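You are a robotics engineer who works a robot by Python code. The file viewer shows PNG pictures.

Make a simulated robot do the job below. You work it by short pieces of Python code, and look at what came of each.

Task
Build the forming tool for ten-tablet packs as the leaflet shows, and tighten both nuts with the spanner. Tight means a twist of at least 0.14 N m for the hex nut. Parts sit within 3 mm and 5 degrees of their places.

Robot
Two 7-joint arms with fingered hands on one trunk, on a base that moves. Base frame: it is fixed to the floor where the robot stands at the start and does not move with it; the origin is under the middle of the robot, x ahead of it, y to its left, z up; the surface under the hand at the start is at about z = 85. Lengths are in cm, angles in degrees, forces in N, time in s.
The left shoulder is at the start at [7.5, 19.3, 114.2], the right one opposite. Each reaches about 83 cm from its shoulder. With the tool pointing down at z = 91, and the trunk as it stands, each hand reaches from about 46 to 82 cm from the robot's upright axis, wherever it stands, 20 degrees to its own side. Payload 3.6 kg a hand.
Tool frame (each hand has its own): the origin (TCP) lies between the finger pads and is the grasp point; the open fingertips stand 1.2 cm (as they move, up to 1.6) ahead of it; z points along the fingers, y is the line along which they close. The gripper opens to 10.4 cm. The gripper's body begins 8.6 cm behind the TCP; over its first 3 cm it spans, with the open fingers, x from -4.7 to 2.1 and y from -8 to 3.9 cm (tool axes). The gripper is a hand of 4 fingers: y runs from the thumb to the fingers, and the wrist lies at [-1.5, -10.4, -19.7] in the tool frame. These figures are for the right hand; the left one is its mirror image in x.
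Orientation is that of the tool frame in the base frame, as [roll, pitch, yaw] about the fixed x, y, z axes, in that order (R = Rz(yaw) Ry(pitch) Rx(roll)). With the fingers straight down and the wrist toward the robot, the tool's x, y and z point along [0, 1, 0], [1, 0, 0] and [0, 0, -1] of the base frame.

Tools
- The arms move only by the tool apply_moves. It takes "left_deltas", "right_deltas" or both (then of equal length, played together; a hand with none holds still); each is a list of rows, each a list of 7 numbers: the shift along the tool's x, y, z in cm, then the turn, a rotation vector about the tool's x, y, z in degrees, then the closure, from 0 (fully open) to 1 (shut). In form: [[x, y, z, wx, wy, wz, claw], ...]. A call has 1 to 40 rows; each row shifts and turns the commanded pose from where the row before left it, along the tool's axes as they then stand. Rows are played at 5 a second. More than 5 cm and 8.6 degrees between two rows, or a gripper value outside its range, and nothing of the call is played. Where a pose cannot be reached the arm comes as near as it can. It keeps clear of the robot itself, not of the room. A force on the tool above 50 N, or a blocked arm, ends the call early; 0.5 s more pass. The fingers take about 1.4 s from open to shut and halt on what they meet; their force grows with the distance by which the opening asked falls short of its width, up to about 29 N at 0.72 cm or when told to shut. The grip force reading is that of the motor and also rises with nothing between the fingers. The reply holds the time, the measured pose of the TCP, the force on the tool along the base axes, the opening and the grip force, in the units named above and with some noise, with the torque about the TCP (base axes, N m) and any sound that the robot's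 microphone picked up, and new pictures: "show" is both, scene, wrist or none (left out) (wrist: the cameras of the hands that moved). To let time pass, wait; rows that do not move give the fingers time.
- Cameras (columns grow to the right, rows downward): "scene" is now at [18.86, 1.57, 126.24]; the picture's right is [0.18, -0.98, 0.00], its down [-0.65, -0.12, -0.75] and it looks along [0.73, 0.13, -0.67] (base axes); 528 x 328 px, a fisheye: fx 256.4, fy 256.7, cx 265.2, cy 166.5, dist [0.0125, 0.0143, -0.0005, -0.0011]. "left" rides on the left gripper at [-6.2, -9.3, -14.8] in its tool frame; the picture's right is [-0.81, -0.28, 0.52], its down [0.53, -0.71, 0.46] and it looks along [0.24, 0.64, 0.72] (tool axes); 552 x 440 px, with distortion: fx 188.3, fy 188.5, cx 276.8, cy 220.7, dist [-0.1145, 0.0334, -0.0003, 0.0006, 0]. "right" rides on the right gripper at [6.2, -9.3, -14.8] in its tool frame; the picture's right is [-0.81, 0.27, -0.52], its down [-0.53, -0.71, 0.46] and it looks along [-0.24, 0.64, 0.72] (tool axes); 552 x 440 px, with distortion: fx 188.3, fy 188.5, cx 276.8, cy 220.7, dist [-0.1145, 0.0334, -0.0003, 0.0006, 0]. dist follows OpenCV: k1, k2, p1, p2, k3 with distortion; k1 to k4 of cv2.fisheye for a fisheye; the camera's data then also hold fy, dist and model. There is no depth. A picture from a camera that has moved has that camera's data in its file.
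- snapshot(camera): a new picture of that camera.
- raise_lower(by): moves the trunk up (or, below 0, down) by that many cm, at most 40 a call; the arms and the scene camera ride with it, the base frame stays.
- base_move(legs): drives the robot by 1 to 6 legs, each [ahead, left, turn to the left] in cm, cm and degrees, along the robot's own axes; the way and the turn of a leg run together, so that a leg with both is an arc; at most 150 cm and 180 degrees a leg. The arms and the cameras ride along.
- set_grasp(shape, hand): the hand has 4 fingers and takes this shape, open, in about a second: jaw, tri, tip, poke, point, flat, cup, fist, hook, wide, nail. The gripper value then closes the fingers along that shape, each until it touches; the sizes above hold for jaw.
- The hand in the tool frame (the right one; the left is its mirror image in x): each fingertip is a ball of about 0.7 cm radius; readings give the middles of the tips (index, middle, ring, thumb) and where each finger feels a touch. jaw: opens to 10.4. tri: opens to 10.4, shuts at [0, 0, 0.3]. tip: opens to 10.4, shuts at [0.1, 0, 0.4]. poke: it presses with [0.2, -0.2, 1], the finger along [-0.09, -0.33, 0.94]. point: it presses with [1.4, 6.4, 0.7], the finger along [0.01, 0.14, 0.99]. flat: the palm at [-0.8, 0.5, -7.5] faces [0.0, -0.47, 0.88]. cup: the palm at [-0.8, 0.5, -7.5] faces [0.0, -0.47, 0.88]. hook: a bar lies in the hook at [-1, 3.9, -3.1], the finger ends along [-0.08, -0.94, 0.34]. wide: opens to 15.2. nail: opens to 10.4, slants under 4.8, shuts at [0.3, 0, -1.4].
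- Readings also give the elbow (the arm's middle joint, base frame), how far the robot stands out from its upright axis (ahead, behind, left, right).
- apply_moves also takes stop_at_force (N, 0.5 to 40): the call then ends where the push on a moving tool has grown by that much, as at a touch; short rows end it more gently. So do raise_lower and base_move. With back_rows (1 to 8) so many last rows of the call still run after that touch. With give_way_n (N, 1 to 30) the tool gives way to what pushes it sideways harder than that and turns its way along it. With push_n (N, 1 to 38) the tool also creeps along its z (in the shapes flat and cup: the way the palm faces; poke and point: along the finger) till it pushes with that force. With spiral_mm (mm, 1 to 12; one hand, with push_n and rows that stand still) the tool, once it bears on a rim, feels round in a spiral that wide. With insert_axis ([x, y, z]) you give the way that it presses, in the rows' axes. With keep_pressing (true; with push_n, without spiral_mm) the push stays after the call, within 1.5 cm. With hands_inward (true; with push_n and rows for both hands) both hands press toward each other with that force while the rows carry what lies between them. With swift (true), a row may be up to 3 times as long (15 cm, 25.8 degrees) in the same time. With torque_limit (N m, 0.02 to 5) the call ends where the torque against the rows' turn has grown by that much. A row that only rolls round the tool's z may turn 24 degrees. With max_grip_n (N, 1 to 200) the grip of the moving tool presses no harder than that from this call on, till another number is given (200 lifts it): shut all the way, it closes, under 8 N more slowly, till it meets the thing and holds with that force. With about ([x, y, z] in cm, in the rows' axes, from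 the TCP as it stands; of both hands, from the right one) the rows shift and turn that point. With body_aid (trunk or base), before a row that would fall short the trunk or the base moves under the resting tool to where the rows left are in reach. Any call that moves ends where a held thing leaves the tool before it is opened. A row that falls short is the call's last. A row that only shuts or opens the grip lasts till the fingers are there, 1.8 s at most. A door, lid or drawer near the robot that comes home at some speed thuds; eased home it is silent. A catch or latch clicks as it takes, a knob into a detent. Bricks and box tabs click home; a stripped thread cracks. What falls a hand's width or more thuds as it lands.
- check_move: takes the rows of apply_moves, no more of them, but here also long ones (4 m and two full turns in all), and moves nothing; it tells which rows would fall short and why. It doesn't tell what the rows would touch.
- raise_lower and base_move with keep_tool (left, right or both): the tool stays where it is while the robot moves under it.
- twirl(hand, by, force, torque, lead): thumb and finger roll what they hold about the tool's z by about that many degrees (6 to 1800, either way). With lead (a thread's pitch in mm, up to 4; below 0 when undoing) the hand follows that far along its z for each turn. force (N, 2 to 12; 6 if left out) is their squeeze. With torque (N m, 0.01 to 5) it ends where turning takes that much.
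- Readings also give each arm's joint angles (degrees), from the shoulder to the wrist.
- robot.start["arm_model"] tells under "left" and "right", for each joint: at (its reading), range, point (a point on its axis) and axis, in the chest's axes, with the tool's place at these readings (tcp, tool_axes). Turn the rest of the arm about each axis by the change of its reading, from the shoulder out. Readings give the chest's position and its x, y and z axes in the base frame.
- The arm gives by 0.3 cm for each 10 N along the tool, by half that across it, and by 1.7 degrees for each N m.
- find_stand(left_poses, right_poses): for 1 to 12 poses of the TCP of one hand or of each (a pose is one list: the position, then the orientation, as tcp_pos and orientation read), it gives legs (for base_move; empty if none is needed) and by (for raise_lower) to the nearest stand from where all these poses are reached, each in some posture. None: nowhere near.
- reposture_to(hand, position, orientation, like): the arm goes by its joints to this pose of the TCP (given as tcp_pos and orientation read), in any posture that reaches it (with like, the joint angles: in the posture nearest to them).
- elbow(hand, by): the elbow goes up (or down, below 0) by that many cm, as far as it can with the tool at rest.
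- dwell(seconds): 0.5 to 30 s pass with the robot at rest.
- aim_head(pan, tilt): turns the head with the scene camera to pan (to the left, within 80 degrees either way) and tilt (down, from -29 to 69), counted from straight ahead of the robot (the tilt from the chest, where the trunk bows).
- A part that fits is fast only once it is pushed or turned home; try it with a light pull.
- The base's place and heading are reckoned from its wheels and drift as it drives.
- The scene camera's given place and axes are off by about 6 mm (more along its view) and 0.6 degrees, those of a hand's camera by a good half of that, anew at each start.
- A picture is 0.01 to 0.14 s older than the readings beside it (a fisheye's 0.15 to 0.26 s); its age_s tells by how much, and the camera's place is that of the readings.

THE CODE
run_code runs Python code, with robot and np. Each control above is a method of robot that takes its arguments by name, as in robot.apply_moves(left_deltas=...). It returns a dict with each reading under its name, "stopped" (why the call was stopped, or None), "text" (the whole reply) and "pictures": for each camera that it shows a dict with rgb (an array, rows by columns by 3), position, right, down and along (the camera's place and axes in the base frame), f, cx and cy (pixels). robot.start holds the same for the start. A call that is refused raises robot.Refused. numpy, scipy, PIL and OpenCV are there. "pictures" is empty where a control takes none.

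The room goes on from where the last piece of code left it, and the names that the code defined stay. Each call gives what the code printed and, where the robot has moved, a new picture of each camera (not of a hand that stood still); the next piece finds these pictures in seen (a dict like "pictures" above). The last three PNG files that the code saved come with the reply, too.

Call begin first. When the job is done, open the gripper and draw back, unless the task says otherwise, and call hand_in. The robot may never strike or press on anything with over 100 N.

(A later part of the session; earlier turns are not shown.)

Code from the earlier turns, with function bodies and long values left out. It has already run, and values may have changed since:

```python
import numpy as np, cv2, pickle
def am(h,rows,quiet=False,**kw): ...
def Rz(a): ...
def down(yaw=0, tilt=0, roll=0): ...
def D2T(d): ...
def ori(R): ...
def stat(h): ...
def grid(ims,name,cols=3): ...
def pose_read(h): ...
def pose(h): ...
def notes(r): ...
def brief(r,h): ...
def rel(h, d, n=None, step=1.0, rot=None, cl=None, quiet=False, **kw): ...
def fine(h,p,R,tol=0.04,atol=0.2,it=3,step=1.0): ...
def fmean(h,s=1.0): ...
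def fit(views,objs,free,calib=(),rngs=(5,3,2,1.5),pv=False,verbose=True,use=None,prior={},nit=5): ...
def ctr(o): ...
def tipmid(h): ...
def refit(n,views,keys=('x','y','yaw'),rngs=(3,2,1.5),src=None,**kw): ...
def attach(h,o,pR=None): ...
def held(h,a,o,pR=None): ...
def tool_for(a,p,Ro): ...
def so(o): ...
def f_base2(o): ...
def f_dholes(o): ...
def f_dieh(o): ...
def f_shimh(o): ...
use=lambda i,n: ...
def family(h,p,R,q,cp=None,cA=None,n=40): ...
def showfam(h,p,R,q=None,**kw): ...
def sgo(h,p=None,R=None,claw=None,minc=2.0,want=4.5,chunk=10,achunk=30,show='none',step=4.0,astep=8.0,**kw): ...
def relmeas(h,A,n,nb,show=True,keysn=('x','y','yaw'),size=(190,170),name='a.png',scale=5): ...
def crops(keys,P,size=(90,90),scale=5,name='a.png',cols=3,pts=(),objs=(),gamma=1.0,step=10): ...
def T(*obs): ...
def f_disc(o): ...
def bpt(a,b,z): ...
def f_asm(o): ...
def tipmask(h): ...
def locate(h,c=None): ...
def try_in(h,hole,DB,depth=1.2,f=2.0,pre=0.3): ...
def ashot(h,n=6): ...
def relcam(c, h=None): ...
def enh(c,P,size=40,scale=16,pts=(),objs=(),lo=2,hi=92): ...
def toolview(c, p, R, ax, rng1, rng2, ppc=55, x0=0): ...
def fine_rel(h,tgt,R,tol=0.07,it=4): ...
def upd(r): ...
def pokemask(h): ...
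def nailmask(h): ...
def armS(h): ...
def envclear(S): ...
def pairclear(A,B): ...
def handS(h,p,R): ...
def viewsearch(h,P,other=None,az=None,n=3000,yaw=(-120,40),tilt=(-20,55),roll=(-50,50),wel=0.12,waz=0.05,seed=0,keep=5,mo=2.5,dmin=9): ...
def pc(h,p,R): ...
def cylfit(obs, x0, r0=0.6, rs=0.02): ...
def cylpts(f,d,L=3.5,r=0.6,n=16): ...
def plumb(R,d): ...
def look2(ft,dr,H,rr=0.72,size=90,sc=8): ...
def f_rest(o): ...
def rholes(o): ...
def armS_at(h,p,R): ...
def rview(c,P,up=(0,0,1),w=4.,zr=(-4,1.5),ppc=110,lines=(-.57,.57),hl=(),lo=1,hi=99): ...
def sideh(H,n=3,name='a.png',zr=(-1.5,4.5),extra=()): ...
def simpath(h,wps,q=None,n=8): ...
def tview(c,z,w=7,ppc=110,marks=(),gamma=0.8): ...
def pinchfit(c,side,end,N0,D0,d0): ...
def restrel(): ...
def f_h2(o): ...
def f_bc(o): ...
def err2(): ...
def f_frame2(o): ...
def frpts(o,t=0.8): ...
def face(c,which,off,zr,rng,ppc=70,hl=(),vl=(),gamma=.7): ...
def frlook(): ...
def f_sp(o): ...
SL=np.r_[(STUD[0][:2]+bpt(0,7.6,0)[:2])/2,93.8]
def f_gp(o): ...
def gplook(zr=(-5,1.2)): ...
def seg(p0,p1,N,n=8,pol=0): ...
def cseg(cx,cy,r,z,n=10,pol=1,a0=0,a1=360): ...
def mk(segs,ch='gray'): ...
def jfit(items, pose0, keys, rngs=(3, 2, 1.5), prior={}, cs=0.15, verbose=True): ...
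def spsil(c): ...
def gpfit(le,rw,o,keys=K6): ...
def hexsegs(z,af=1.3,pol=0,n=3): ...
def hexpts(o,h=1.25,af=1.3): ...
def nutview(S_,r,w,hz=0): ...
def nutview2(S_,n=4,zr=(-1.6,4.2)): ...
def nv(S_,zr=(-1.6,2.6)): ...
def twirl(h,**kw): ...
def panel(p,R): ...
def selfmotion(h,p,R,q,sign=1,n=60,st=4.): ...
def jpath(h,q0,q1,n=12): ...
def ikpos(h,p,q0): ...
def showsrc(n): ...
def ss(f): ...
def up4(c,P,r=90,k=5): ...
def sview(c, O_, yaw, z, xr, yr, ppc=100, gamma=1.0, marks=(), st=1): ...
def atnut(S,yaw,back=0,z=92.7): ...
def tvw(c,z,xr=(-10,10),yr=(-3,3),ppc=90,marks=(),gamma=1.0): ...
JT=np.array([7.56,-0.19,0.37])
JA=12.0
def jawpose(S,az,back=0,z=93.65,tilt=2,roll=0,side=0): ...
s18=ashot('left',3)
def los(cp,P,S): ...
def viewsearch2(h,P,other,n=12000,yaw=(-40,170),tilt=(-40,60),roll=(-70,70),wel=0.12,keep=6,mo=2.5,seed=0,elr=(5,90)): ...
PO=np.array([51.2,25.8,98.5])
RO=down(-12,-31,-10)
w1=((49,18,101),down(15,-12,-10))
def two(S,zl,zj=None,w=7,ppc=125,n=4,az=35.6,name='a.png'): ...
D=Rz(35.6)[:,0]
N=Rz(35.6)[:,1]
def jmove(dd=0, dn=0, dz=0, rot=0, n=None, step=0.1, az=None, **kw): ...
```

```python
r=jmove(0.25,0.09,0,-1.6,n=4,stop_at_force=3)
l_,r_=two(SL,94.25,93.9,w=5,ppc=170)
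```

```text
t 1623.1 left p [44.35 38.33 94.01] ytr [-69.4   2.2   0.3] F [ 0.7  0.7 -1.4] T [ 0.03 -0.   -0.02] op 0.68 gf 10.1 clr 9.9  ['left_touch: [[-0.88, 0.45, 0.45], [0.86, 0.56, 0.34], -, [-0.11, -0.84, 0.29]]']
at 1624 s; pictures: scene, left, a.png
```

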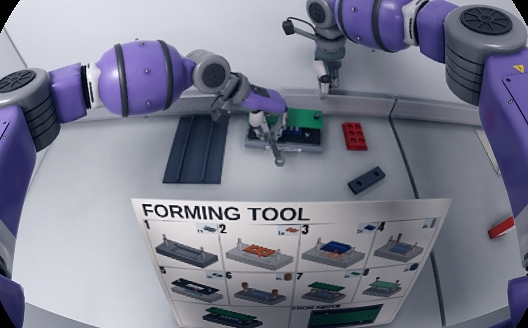

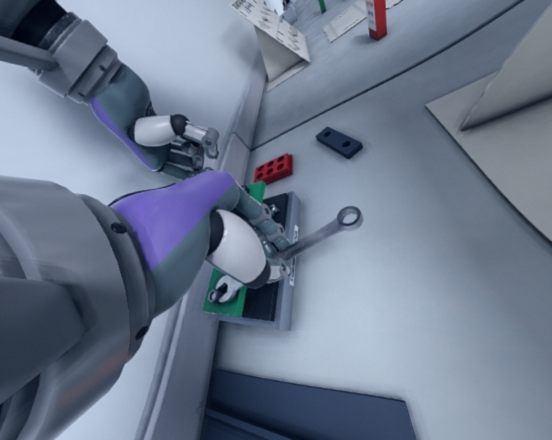

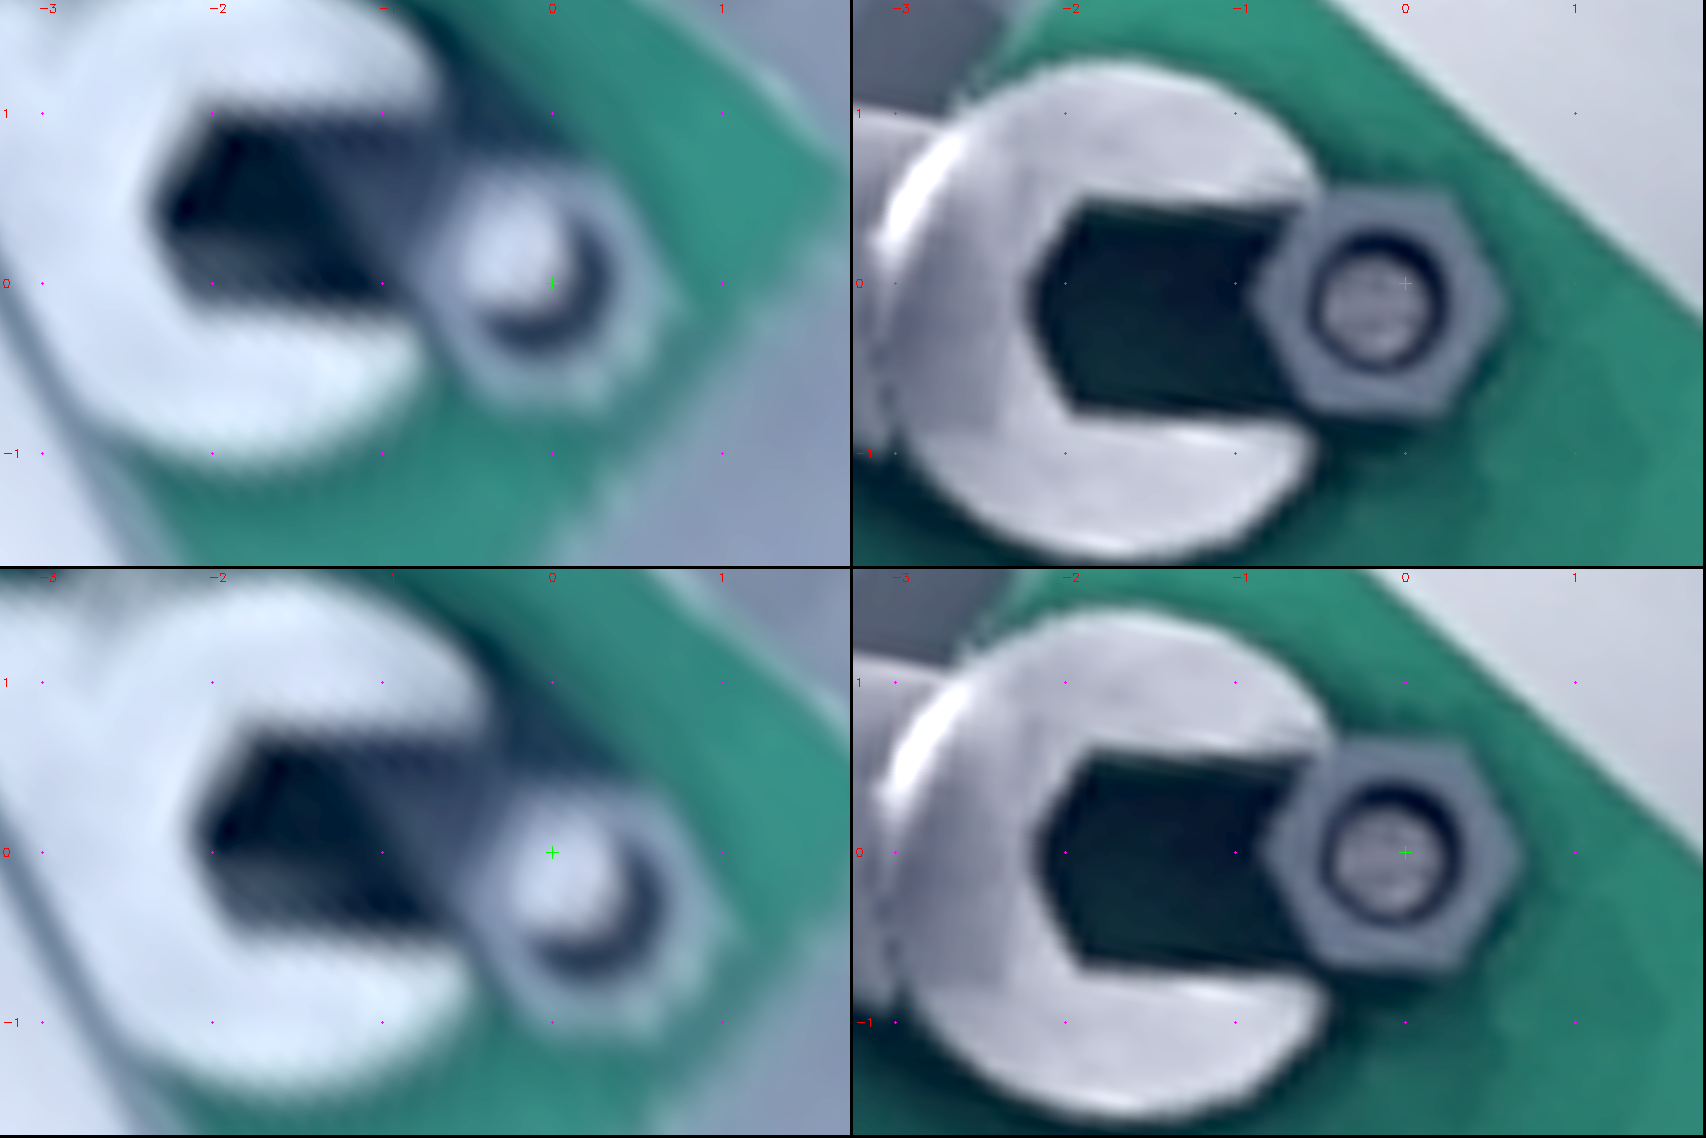

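```python
F0,T0=fmean('left',2.0); print(F0,T0)
r=jmove(1.2,0,0,0,step=0.08,az=33.4,stop_at_force=3)
print(fmean('left',1.0))
l_,r_=two(SL,94.25,93.9,w=5,ppc=170)
```

```text
[-0.16  0.79  0.8 ] [-0.02 -0.02 -0.01]
t 1628.8 left p [45.43 39.11 94.1 ] ytr [-69.9   2.2   0.3] F [-0.5 -0.1 -1.2] T [-0.01  0.01 -0.01] op 0.69 gf 9.8 clr 10.2  ['left_touch: [[-0.88, 0.51, 0.5], [0.9, 0.68, 0.44], -, [0.08, -0.77, 0.22]]']
(array([-1.11, -0.79, -0.5 ]), array([-0.03,  0.01,  0.01]))
at 1630 s; pictures: scene, left, a.png
```

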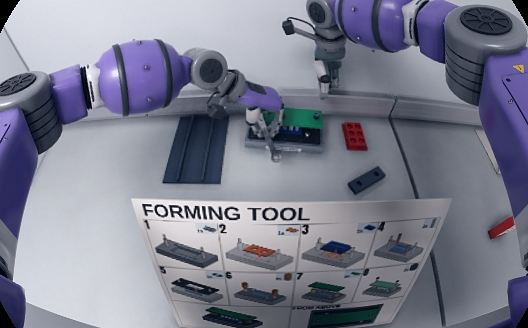

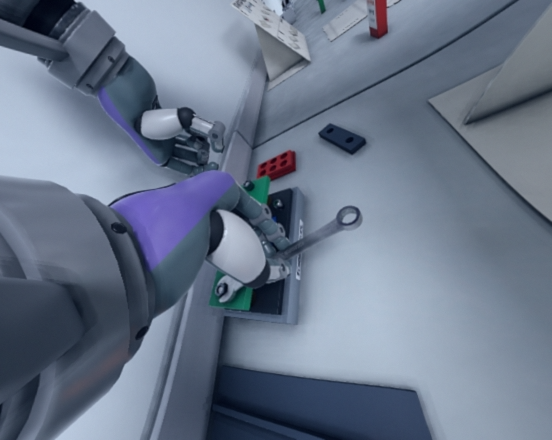

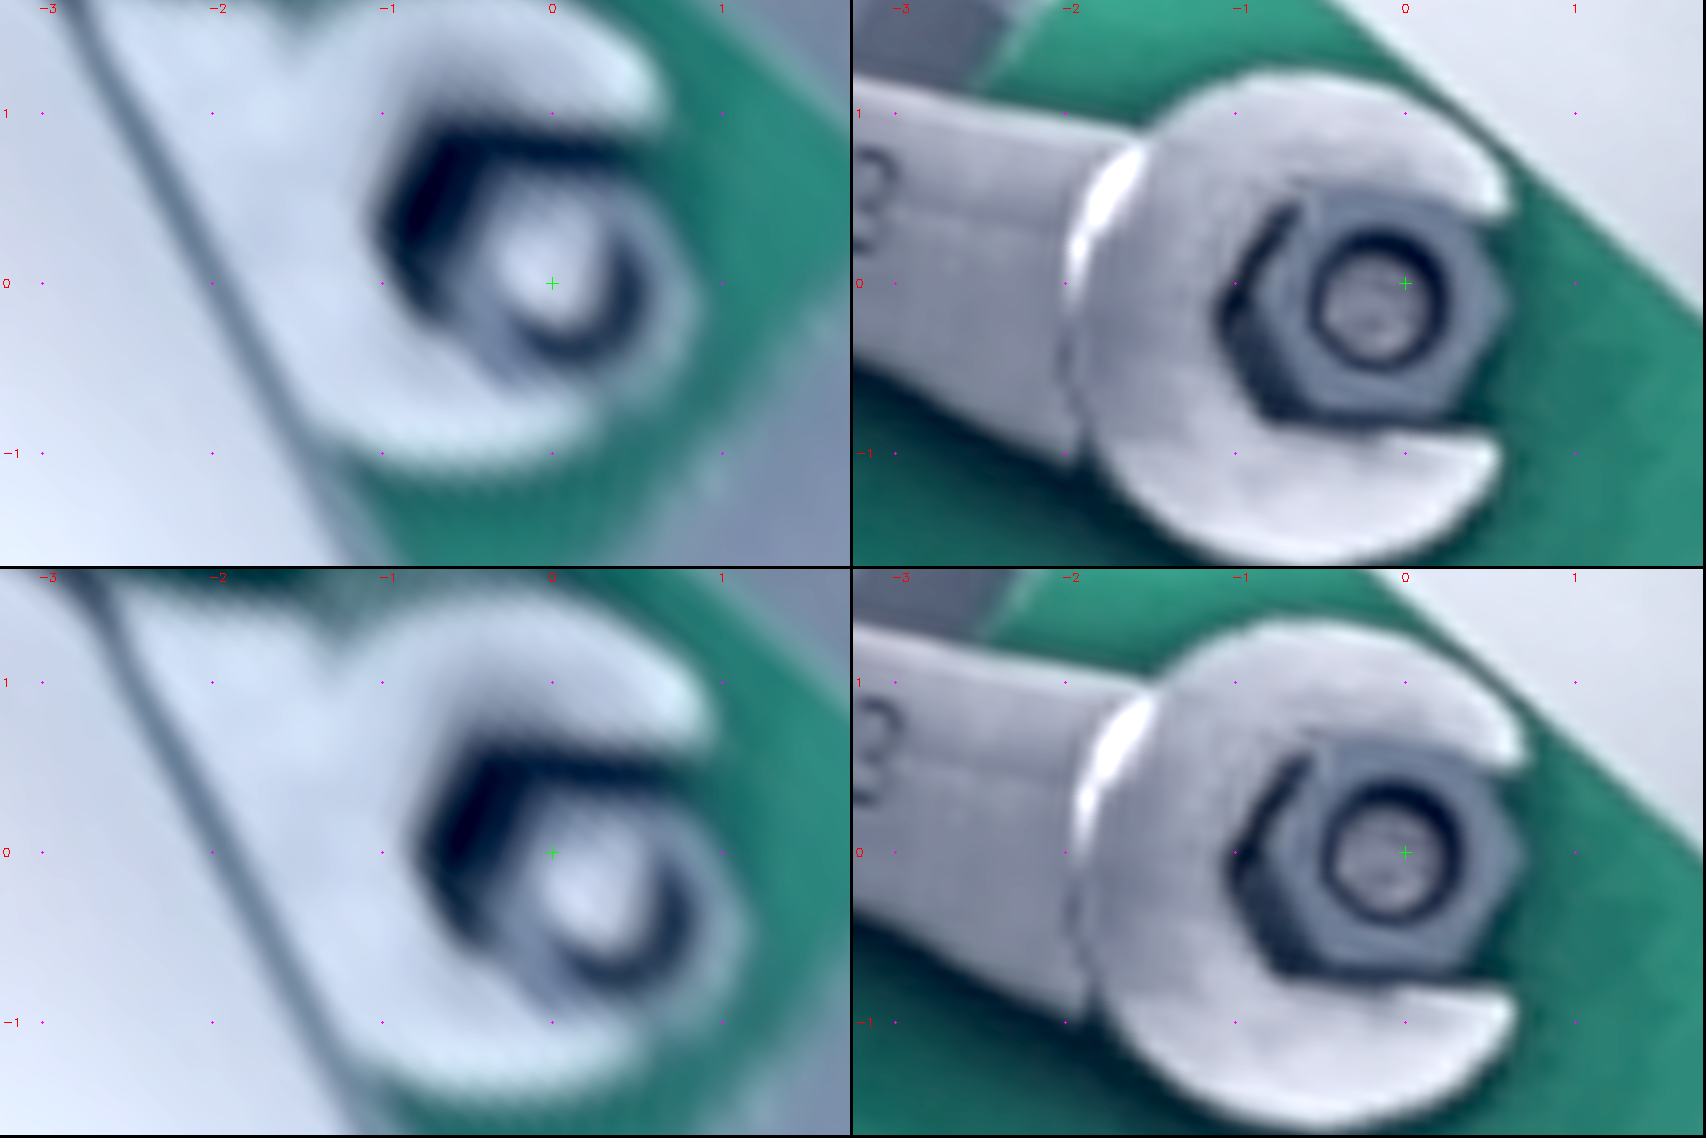

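```python
for k in range(3):
    r=upd(robot.dwell(seconds=1.5)); print(r['left_force'],r.get('left_mean force'),r['left_ft_torque'])
print([k for k in r]); print(r['text'])
```

```text
[0.4, 0.8, -0.5] [-0.29, 0.23, -0.7] [0.0, 0.02, 0.02]
[0.4, -0.4, -1.3] [-0.47, -0.19, -0.83] [-0.02, -0.01, 0.02]
[0.5, 0.1, -0.1] [-0.39, 0.14, -0.68] [0.01, 0.02, 0.03]
['stopped', 'text', 'time', 'left_tcp_pos', 'left_orientation', 'left_force', 'left_mean force', 'left_ft_torque', 'left_opening', 'left_grip_force', 'left_shape', 'left_fingertips', 'left_touch', 'left_joint angles', 'left_elbow', 'right_tcp_pos', 'right_orientation', 'right_force', 'right_mean force', 'right_ft_torque', 'right_opening', 'right_grip_force', 'right_shape', 'right_fingertips', 'right_joint angles', 'right_elbow', 'trunk travel left (down, up)', 'robot x, y, heading', 'stands out', 'chest position', 'chest axes', 'head pan, tilt', 'pictures']
time: 1634.8
left_tcp_pos: [87.81, 11.31, 94.05]
left_orientation: [177.8, -0.3, 1.7]
left_force: [0.5, 0.1, -0.1]
left_mean force: [-0.39, 0.14, -0.68]
left_ft_torque: [0.01, 0.02, 0.03]
left_opening: 0.7
left_grip_force: 9.7
left_shape: tri
left_fingertips: [[-0.86, 0.94, 0.47], [0.91, 1.09, 0.42], [2.46, -0.45, -6.53], [0.12, -1.44, 0.3]]
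left_touch: [[-0.84, 0.39, 0.36], [0.93, 0.59, 0.43], -, [-0.09, -0.94, 0.3]]
left_joint angles: [101.3, 29.0, -103.3, 83.2, 102.1, -35.8, -25.3]
left_elbow: [78.09, 48.03, 122.0]
right_tcp_pos: [89.37, -3.4, 98.52]
right_orientation: [-148.8, 8.6, 65.1]
right_force: [0.3, 1.4, 0.4]
right_mean force: [0.01, -0.05, -0.06]
right_ft_torque: [-0.02, -0.02, -0.02]
right_opening: 2.83
right_grip_force: 0.0
right_shape: nail
right_fingertips: [[0.18, 2.23, -1.47], [-0.76, -0.27, -4.75], [-2.54, -0.66, -5.48], [0.13, -2.14, -1.44]]
right_joint angles: [114.0, 14.3, -117.9, 50.8, 101.2, -74.9, 41.7]
right_elbow: [63.56, -6.51, 127.96]
trunk travel left (down, up): [-48.4, 5.2]
robot x, y, heading: [37.35, 27.15, -17.7]
stands out: [66.8, 26.0, 39.2, 32.2]
chest position: [39.71, 26.74, 126.68]
chest axes: [[0.9063, -0.2872, -0.3101], [0.3021, 0.9533, 0.0], [0.2957, -0.0937, 0.9507]]
head pan, tilt: [-0.1, 55.1]
at 1635 s; pictures: scene
```

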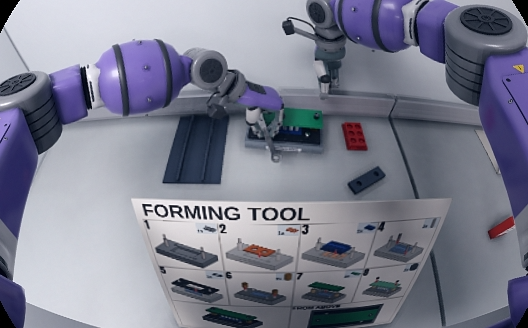

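```python
def twist(S,n=3,s=0.7,pr=True):
    Fs=[];Ts=[]
    for k in range(n):
        r=upd(robot.dwell(seconds=s)); Fs.append(D2T(r['left_mean force'])); Ts.append(D2T(r['left_ft_torque']))
    F=np.mean(Fs,0); T=np.mean(Ts,0); p,R=pose('left'); d=(p-S)/100; M=d[0]*F[1]-d[1]*F[0]+T[2]
    e=-d[:2]/np.linalg.norm(d[:2])
    if pr: print('t %.0f yaw %.1f twist %.3f (T %.3f) push-in %.2f Fz %.2f op %.2f'%(r['time'],ori(R)[0],M,T[2],-F[:2]@e,F[2],r['left_opening']),[l for l in notes(r) if 'mean' not in l])
    return M,-F[:2]@e,F[2]
def nutim(S,az,z=94.25,w=5,ppc=110,n=3): return sview(ashot('right',n),S,az,z,(-w*.6,w*.4),(-w*.4,w*.4),ppc,gamma=.75,marks=[(0,0)])
jmove(0.1,0,0,0,n=2,az=33.4,quiet=True); twist(SL); ims=[nutim(SL,35.6)]
for k in range(5):
    r=jmove(0,0,0,-2.5,n=4,stop_at_force=4,quiet=True); M,pin,fz=twist(SL); ims.append(nutim(SL,35.6))
    if M>0.17 or r['stopped']: break
grid(ims,'a.png',3)
```

```text
t 1637 yaw -69.9 twist 0.011 (T 0.037) push-in 0.23 Fz -0.52 op 0.70 ['left_touch: [[-0.89, 0.47, 0.39], [0.92, 0.56, 0.41], -, [-0.17, -0.91, 0.25]]']
t 1640 yaw -72.1 twist 0.068 (T 0.030) push-in 1.35 Fz -0.86 op 0.70 ['left_touch: [[-0.91, 0.45, 0.45], [0.89, 0.52, 0.42], -, [-0.13, -0.85, 0.31]]']
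t 1644 yaw -74.6 twist 0.114 (T 0.030) push-in 1.61 Fz -0.88 op 0.67 ['left_touch: [[-0.78, 0.5, 0.45], [0.91, 0.51, 0.41], -, [0.01, -0.74, 0.19]]']
t 1647 yaw -76.9 twist 0.089 (T 0.023) push-in 1.41 Fz -0.81 op 0.67 ['left_touch: [[-0.78, 0.53, 0.52], [0.81, 0.52, 0.38], -, [-0.03, -0.79, 0.24]]']
t 1650 yaw -79.4 twist 0.098 (T 0.013) push-in 0.69 Fz -1.00 op 0.70 ['left_touch: [[-0.78, 0.45, 0.39], [0.95, 0.49, 0.5], -, [0.0, -0.82, 0.31]]']
t 1653 yaw -81.9 twist 0.108 (T 0.017) push-in 0.40 Fz -0.97 op 0.68 ['left_touch: [[-0.91, 0.51, 0.45], [0.9, 0.57, 0.35], -, [-0.12, -0.81, 0.27]]']
at 1653 s; pictures: scene, left, a.png
```

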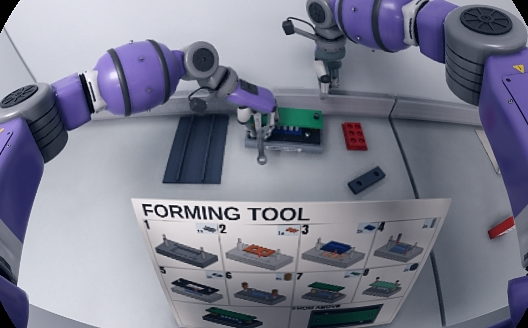

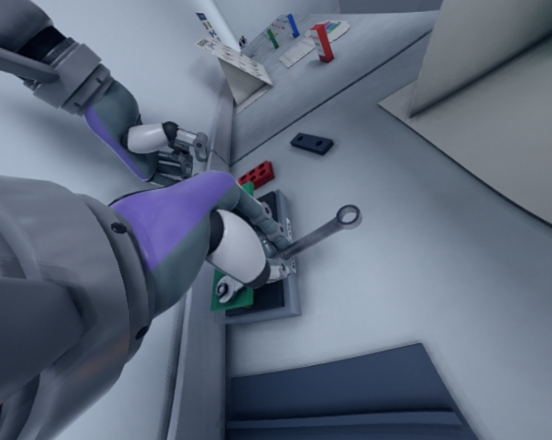

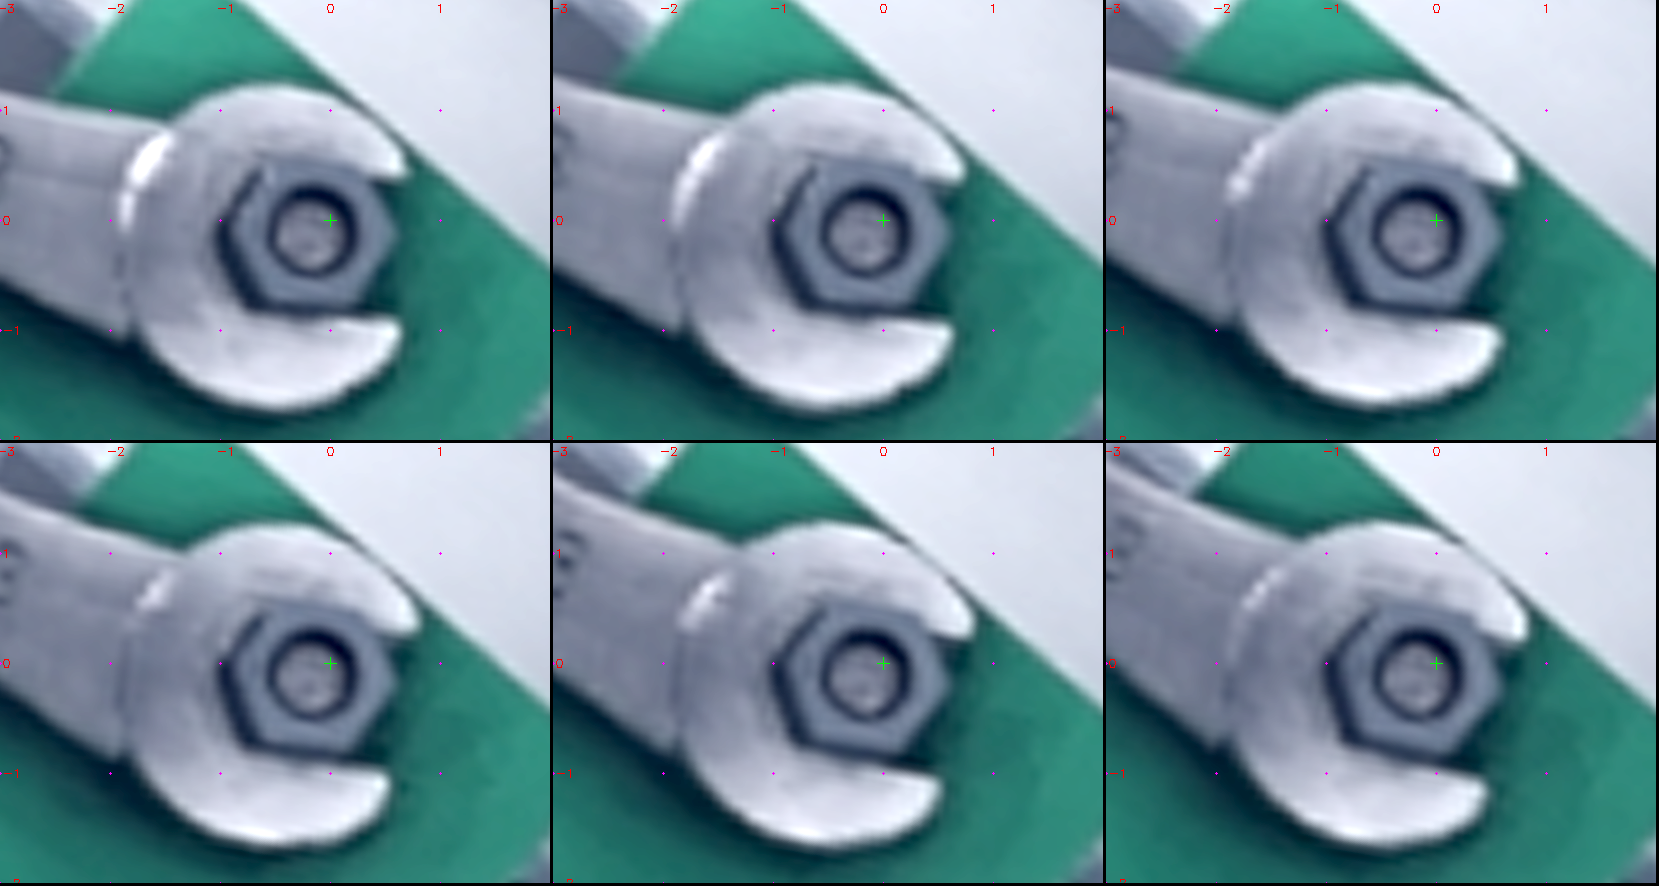

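```python
ims=[]
for k in range(6):
    p,R=pose('left'); R1=Rz(-4)@R; p1=p+R@JT-R1@JT; c_=pc('left',p1,R1)
    if c_[0]<1.5 or c_[2]<3 or c_[3]>0.3: print('room',c_); break
    r=jmove(0.02 if pin<0.8 else 0,0,0,-4,n=5,stop_at_force=4,quiet=True); M,pin,fz=twist(SL); ims.append(nutim(SL,35.6)); print('   ',c_)
    if M>0.21 or r['stopped']: break
grid(ims,'a.png',3)
```

```text
t 1657 yaw -86.0 twist 0.122 (T 0.017) push-in 0.25 Fz -0.57 op 0.68 ['left_touch: [[-0.93, 0.53, 0.48], [0.88, 0.62, 0.38], -, [-0.07, -0.69, 0.32]]']
    (7.4, 2.5, 9.5, np.float64(0.0))
t 1660 yaw -90.3 twist 0.160 (T 0.033) push-in 0.00 Fz -0.90 op 0.65 ['left_touch: [[-1.03, 0.55, 0.45], [0.81, 0.66, 0.32], -, [-0.16, -0.84, 0.29]]']
    (7.9, 2.5, 9.0, np.float64(0.0))
t 1664 yaw -94.0 twist 0.146 (T 0.007) push-in -0.11 Fz -0.64 op 0.65 ['left_touch: [[-1.01, 0.51, 0.4], [0.95, 0.54, 0.41], -, [-0.11, -0.79, 0.28]]']
    (8.5, 2.6, 8.8, np.float64(0.0))
t 1667 yaw -98.2 twist 0.141 (T 0.023) push-in 0.38 Fz -0.65 op 0.65 ['left_touch: [[-1.09, 0.54, 0.35], [0.9, 0.61, 0.42], -, [-0.13, -0.84, 0.33]]']
    (8.9, 2.6, 8.4, np.float64(0.0))
t 1671 yaw -102.3 twist 0.183 (T 0.007) push-in -0.74 Fz -0.38 op 0.61 ['left_touch: [[-0.91, 0.54, 0.39], [0.91, 0.6, 0.42], -, [-0.09, -0.79, 0.36]]']
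    (9.4, 2.5, 7.8, np.float64(0.0))
t 1674 yaw -106.4 twist 0.176 (T 0.013) push-in -1.79 Fz -0.60 op 0.72 ['left_touch: [[-0.94, 0.55, 0.4], [0.9, 0.61, 0.45], -, [-0.13, -0.78, 0.3]]']
    (9.9, 2.3, 7.3, np.float64(0.0))
at 1675 s; pictures: scene, left, a.png
```

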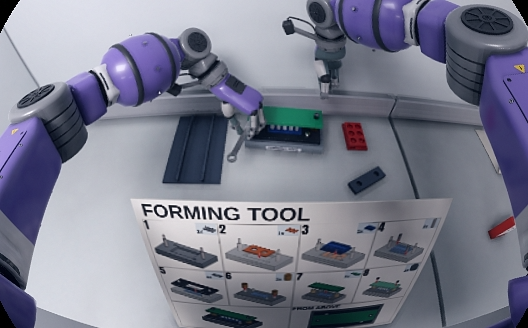

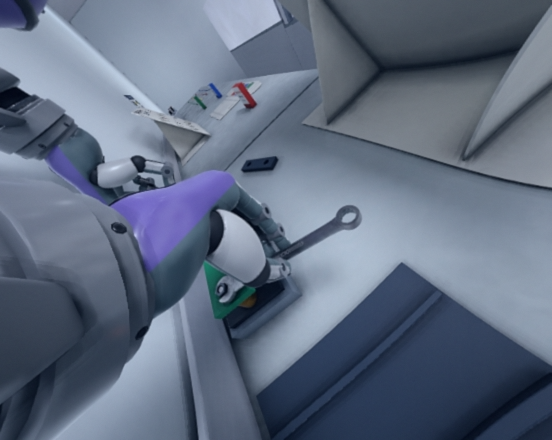

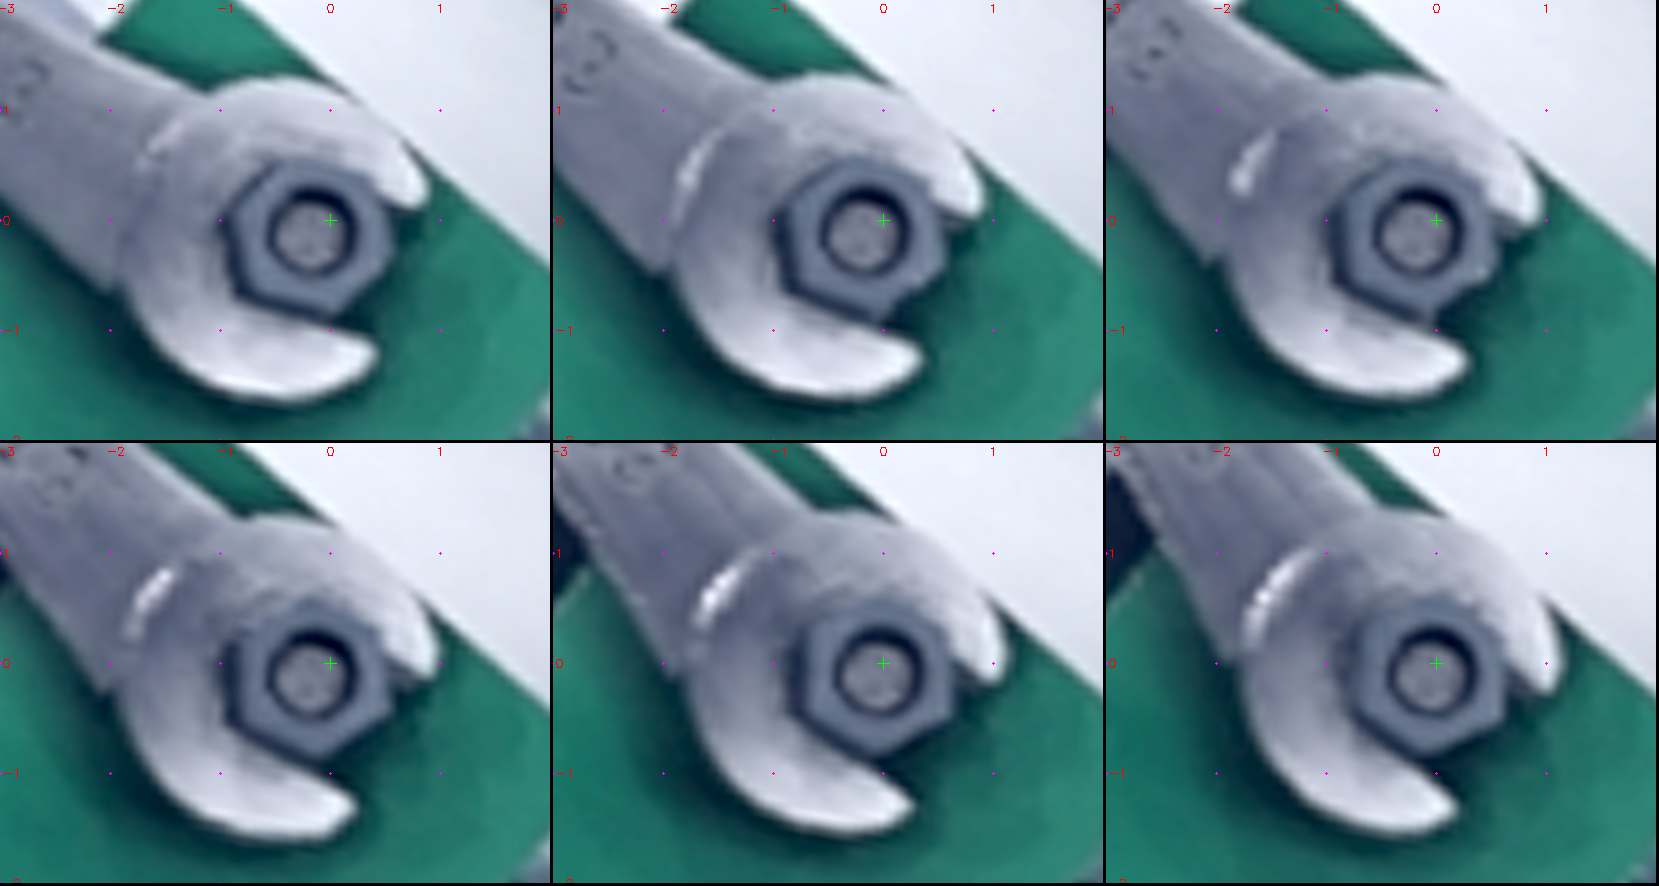

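```python
ims=[]
jmove(0.08,0,0,0,n=2,quiet=True); M,pin,fz=twist(SL)
for k in range(4):
    p,R=pose('left'); R1=Rz(-3.5)@R; p1=p+R@JT-R1@JT; c_=pc('left',p1,R1)
    if c_[0]<1.5 or c_[2]<3 or c_[3]>0.3 or c_[1]<0.5: print('room',c_); break
    r=jmove(0.05 if pin<0.3 else 0,0,0,-3.5,n=5,stop_at_force=4,quiet=True); M,pin,fz=twist(SL,n=4); ims.append(nutim(SL,35.6)); print('   ',c_)
    if M>0.215 or r['stopped']: break
grid(ims,'a.png',4); stat('left')
```

```text
t 1677 yaw -106.3 twist 0.185 (T -0.013) push-in -0.06 Fz -0.65 op 0.73 ['left_touch: [[-0.93, 0.45, 0.38], [0.95, 0.65, 0.48], -, [-0.09, -0.84, 0.29]]']
t 1681 yaw -109.7 twist 0.215 (T 0.043) push-in 1.19 Fz -0.85 op 0.63 ['left_touch: [[-0.89, 0.45, 0.55], [0.86, 0.63, 0.4], -, [-0.11, -0.8, 0.28]]']
    (10.3, 2.5, 6.9, np.float64(0.0))
left q [ 95.  22. -89.  56. 122. -73. -86.] clear 6.8 el [ 25.3  67.4 118.9]
at 1681 s; pictures: scene, left
```

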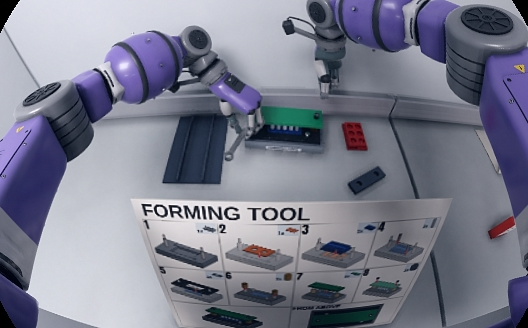

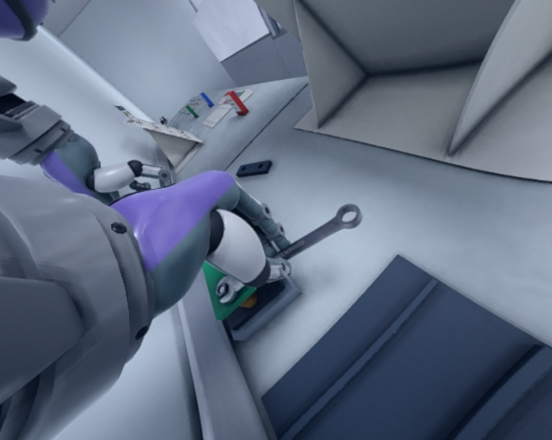

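```python
p,R=pose('left'); R1=Rz(-4)@R; print(pc('left',p+R@JT-R1@JT,R1))
r=jmove(0,0,0,-4,n=5,stop_at_force=4,quiet=True); M,pin,fz=twist(SL,n=8,s=0.5)
l_,r_=two(SL,94.25,93.9,w=5,ppc=150,az=0)
```

```text
(10.3, 2.6, 6.3, np.float64(0.0))
t 1687 yaw -113.5 twist 0.199 (T 0.014) push-in 1.66 Fz -0.71 op 0.63 ['left_touch: [[-0.94, 0.52, 0.52], [0.86, 0.65, 0.42], -, [-0.11, -0.79, 0.31]]']
at 1687 s; pictures: scene, left, a.png
```

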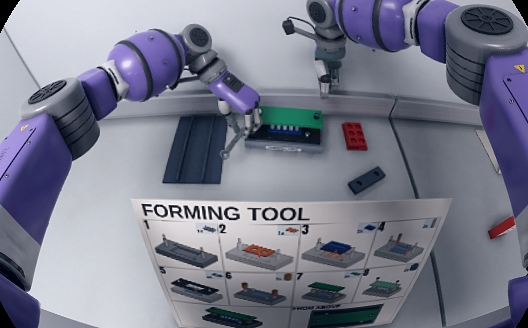

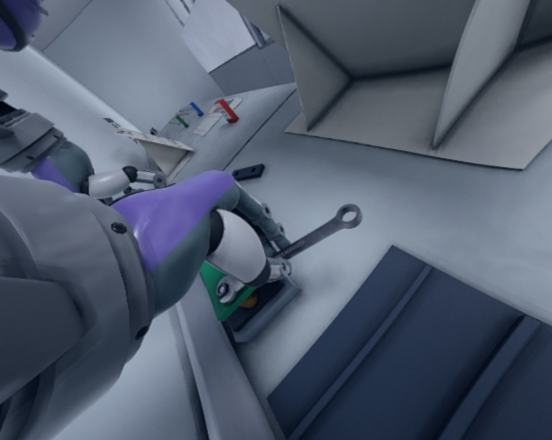

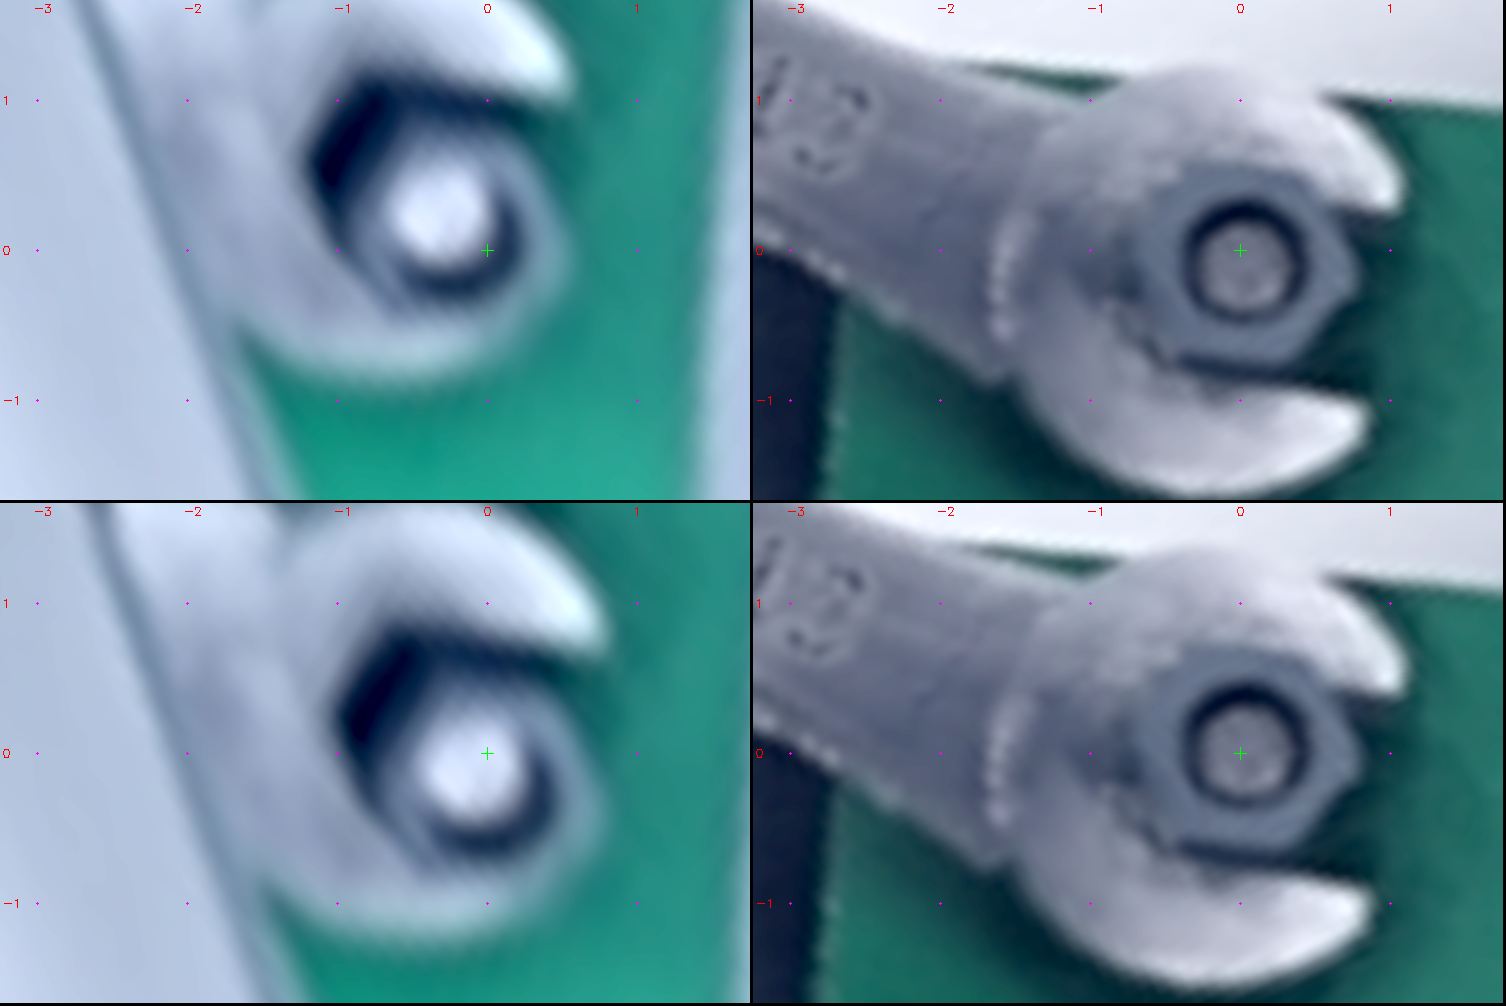

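```python
p,R=pose('left'); R1=Rz(-5)@R; print(pc('left',p+R@JT-R1@JT,R1))
r=jmove(0,0,0,-5,n=6,stop_at_force=4,quiet=True); M,pin,fz=twist(SL,n=8,s=0.5); ML=M
for k in range(5):
    r=jmove(0,0,0,1.5,n=3,quiet=True); M,pin,fz=twist(SL,n=2)
    if M<0.04: break
l_,r_=two(SL,94.25,w=5,ppc=150,az=0)
```

```text
(10.5, 2.5, 5.6, np.float64(0.0))
t 1693 yaw -118.6 twist 0.195 (T 0.008) push-in 2.03 Fz -0.78 op 0.79 ['left_touch: [[-1.0, 0.46, 0.46], [0.9, 0.66, 0.42], -, [-0.07, -0.77, 0.35]]']
t 1695 yaw -117.2 twist 0.088 (T -0.040) push-in 2.95 Fz -0.57 op 0.65 ['left_touch: [[-0.86, 0.31, 0.42], [0.92, 0.55, 0.46], -, [-0.06, -0.86, 0.25]]']
t 1698 yaw -115.9 twist -0.012 (T -0.035) push-in 2.37 Fz -0.77 op 0.62 ['left_touch: [[-0.76, 0.35, 0.41], [0.93, 0.59, 0.47], -, [-0.08, -0.91, 0.31]]']
at 1698 s; pictures: scene, left, a.png
```

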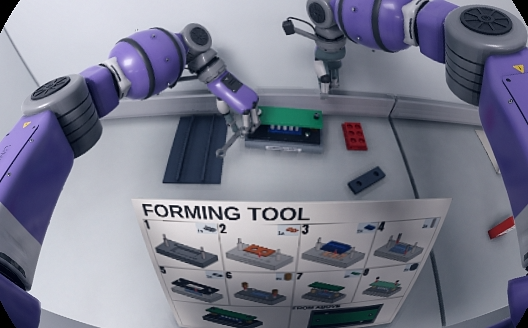

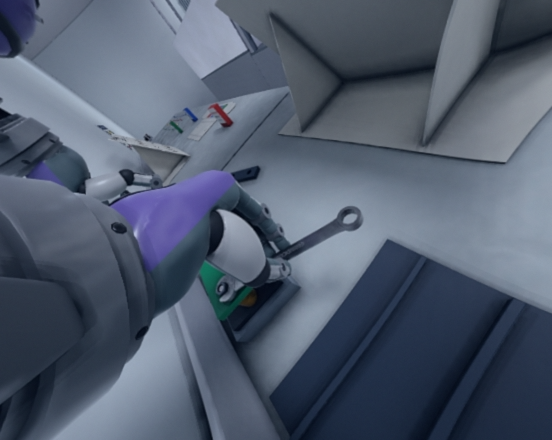

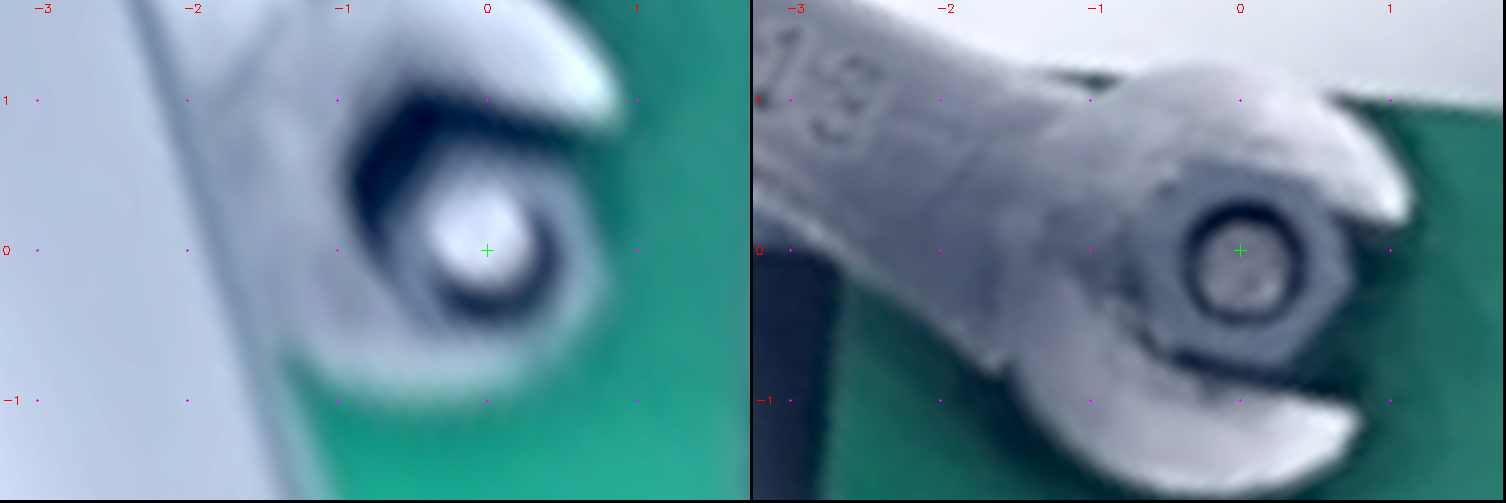

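```python
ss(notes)
r=jmove(-0.5,0,0,0,step=0.08,az=-13.5,stop_at_force=6); twist(SL,n=1)
r=jmove(-1.9,0,0,0,step=0.12,az=-13.5,stop_at_force=4); twist(SL,n=1)
l_,r_=two(SL,94.25,w=7,ppc=120,az=0)
s19=ashot('left',3); grid([tvw(s18,0.05),tvw(s19,0.05)],'b.png',1)
```

```text
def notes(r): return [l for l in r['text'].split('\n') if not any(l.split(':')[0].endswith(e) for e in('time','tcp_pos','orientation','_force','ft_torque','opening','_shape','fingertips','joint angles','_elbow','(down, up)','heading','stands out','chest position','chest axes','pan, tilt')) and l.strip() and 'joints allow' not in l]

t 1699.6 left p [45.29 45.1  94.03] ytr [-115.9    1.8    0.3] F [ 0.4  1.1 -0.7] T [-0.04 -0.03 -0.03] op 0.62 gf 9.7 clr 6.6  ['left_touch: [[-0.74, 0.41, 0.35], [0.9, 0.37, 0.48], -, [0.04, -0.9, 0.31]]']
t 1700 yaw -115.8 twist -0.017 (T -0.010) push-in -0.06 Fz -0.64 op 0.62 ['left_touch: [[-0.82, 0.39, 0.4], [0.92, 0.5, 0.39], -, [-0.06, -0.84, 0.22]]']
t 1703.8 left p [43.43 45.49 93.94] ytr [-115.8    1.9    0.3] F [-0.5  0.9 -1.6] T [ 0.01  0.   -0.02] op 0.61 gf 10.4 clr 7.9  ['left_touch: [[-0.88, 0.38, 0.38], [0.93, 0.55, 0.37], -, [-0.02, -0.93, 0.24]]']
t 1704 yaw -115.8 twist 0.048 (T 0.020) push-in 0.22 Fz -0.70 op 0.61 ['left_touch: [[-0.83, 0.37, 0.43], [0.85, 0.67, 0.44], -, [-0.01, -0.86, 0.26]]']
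at 1705 s; pictures: scene, left, a.png, b.png
```

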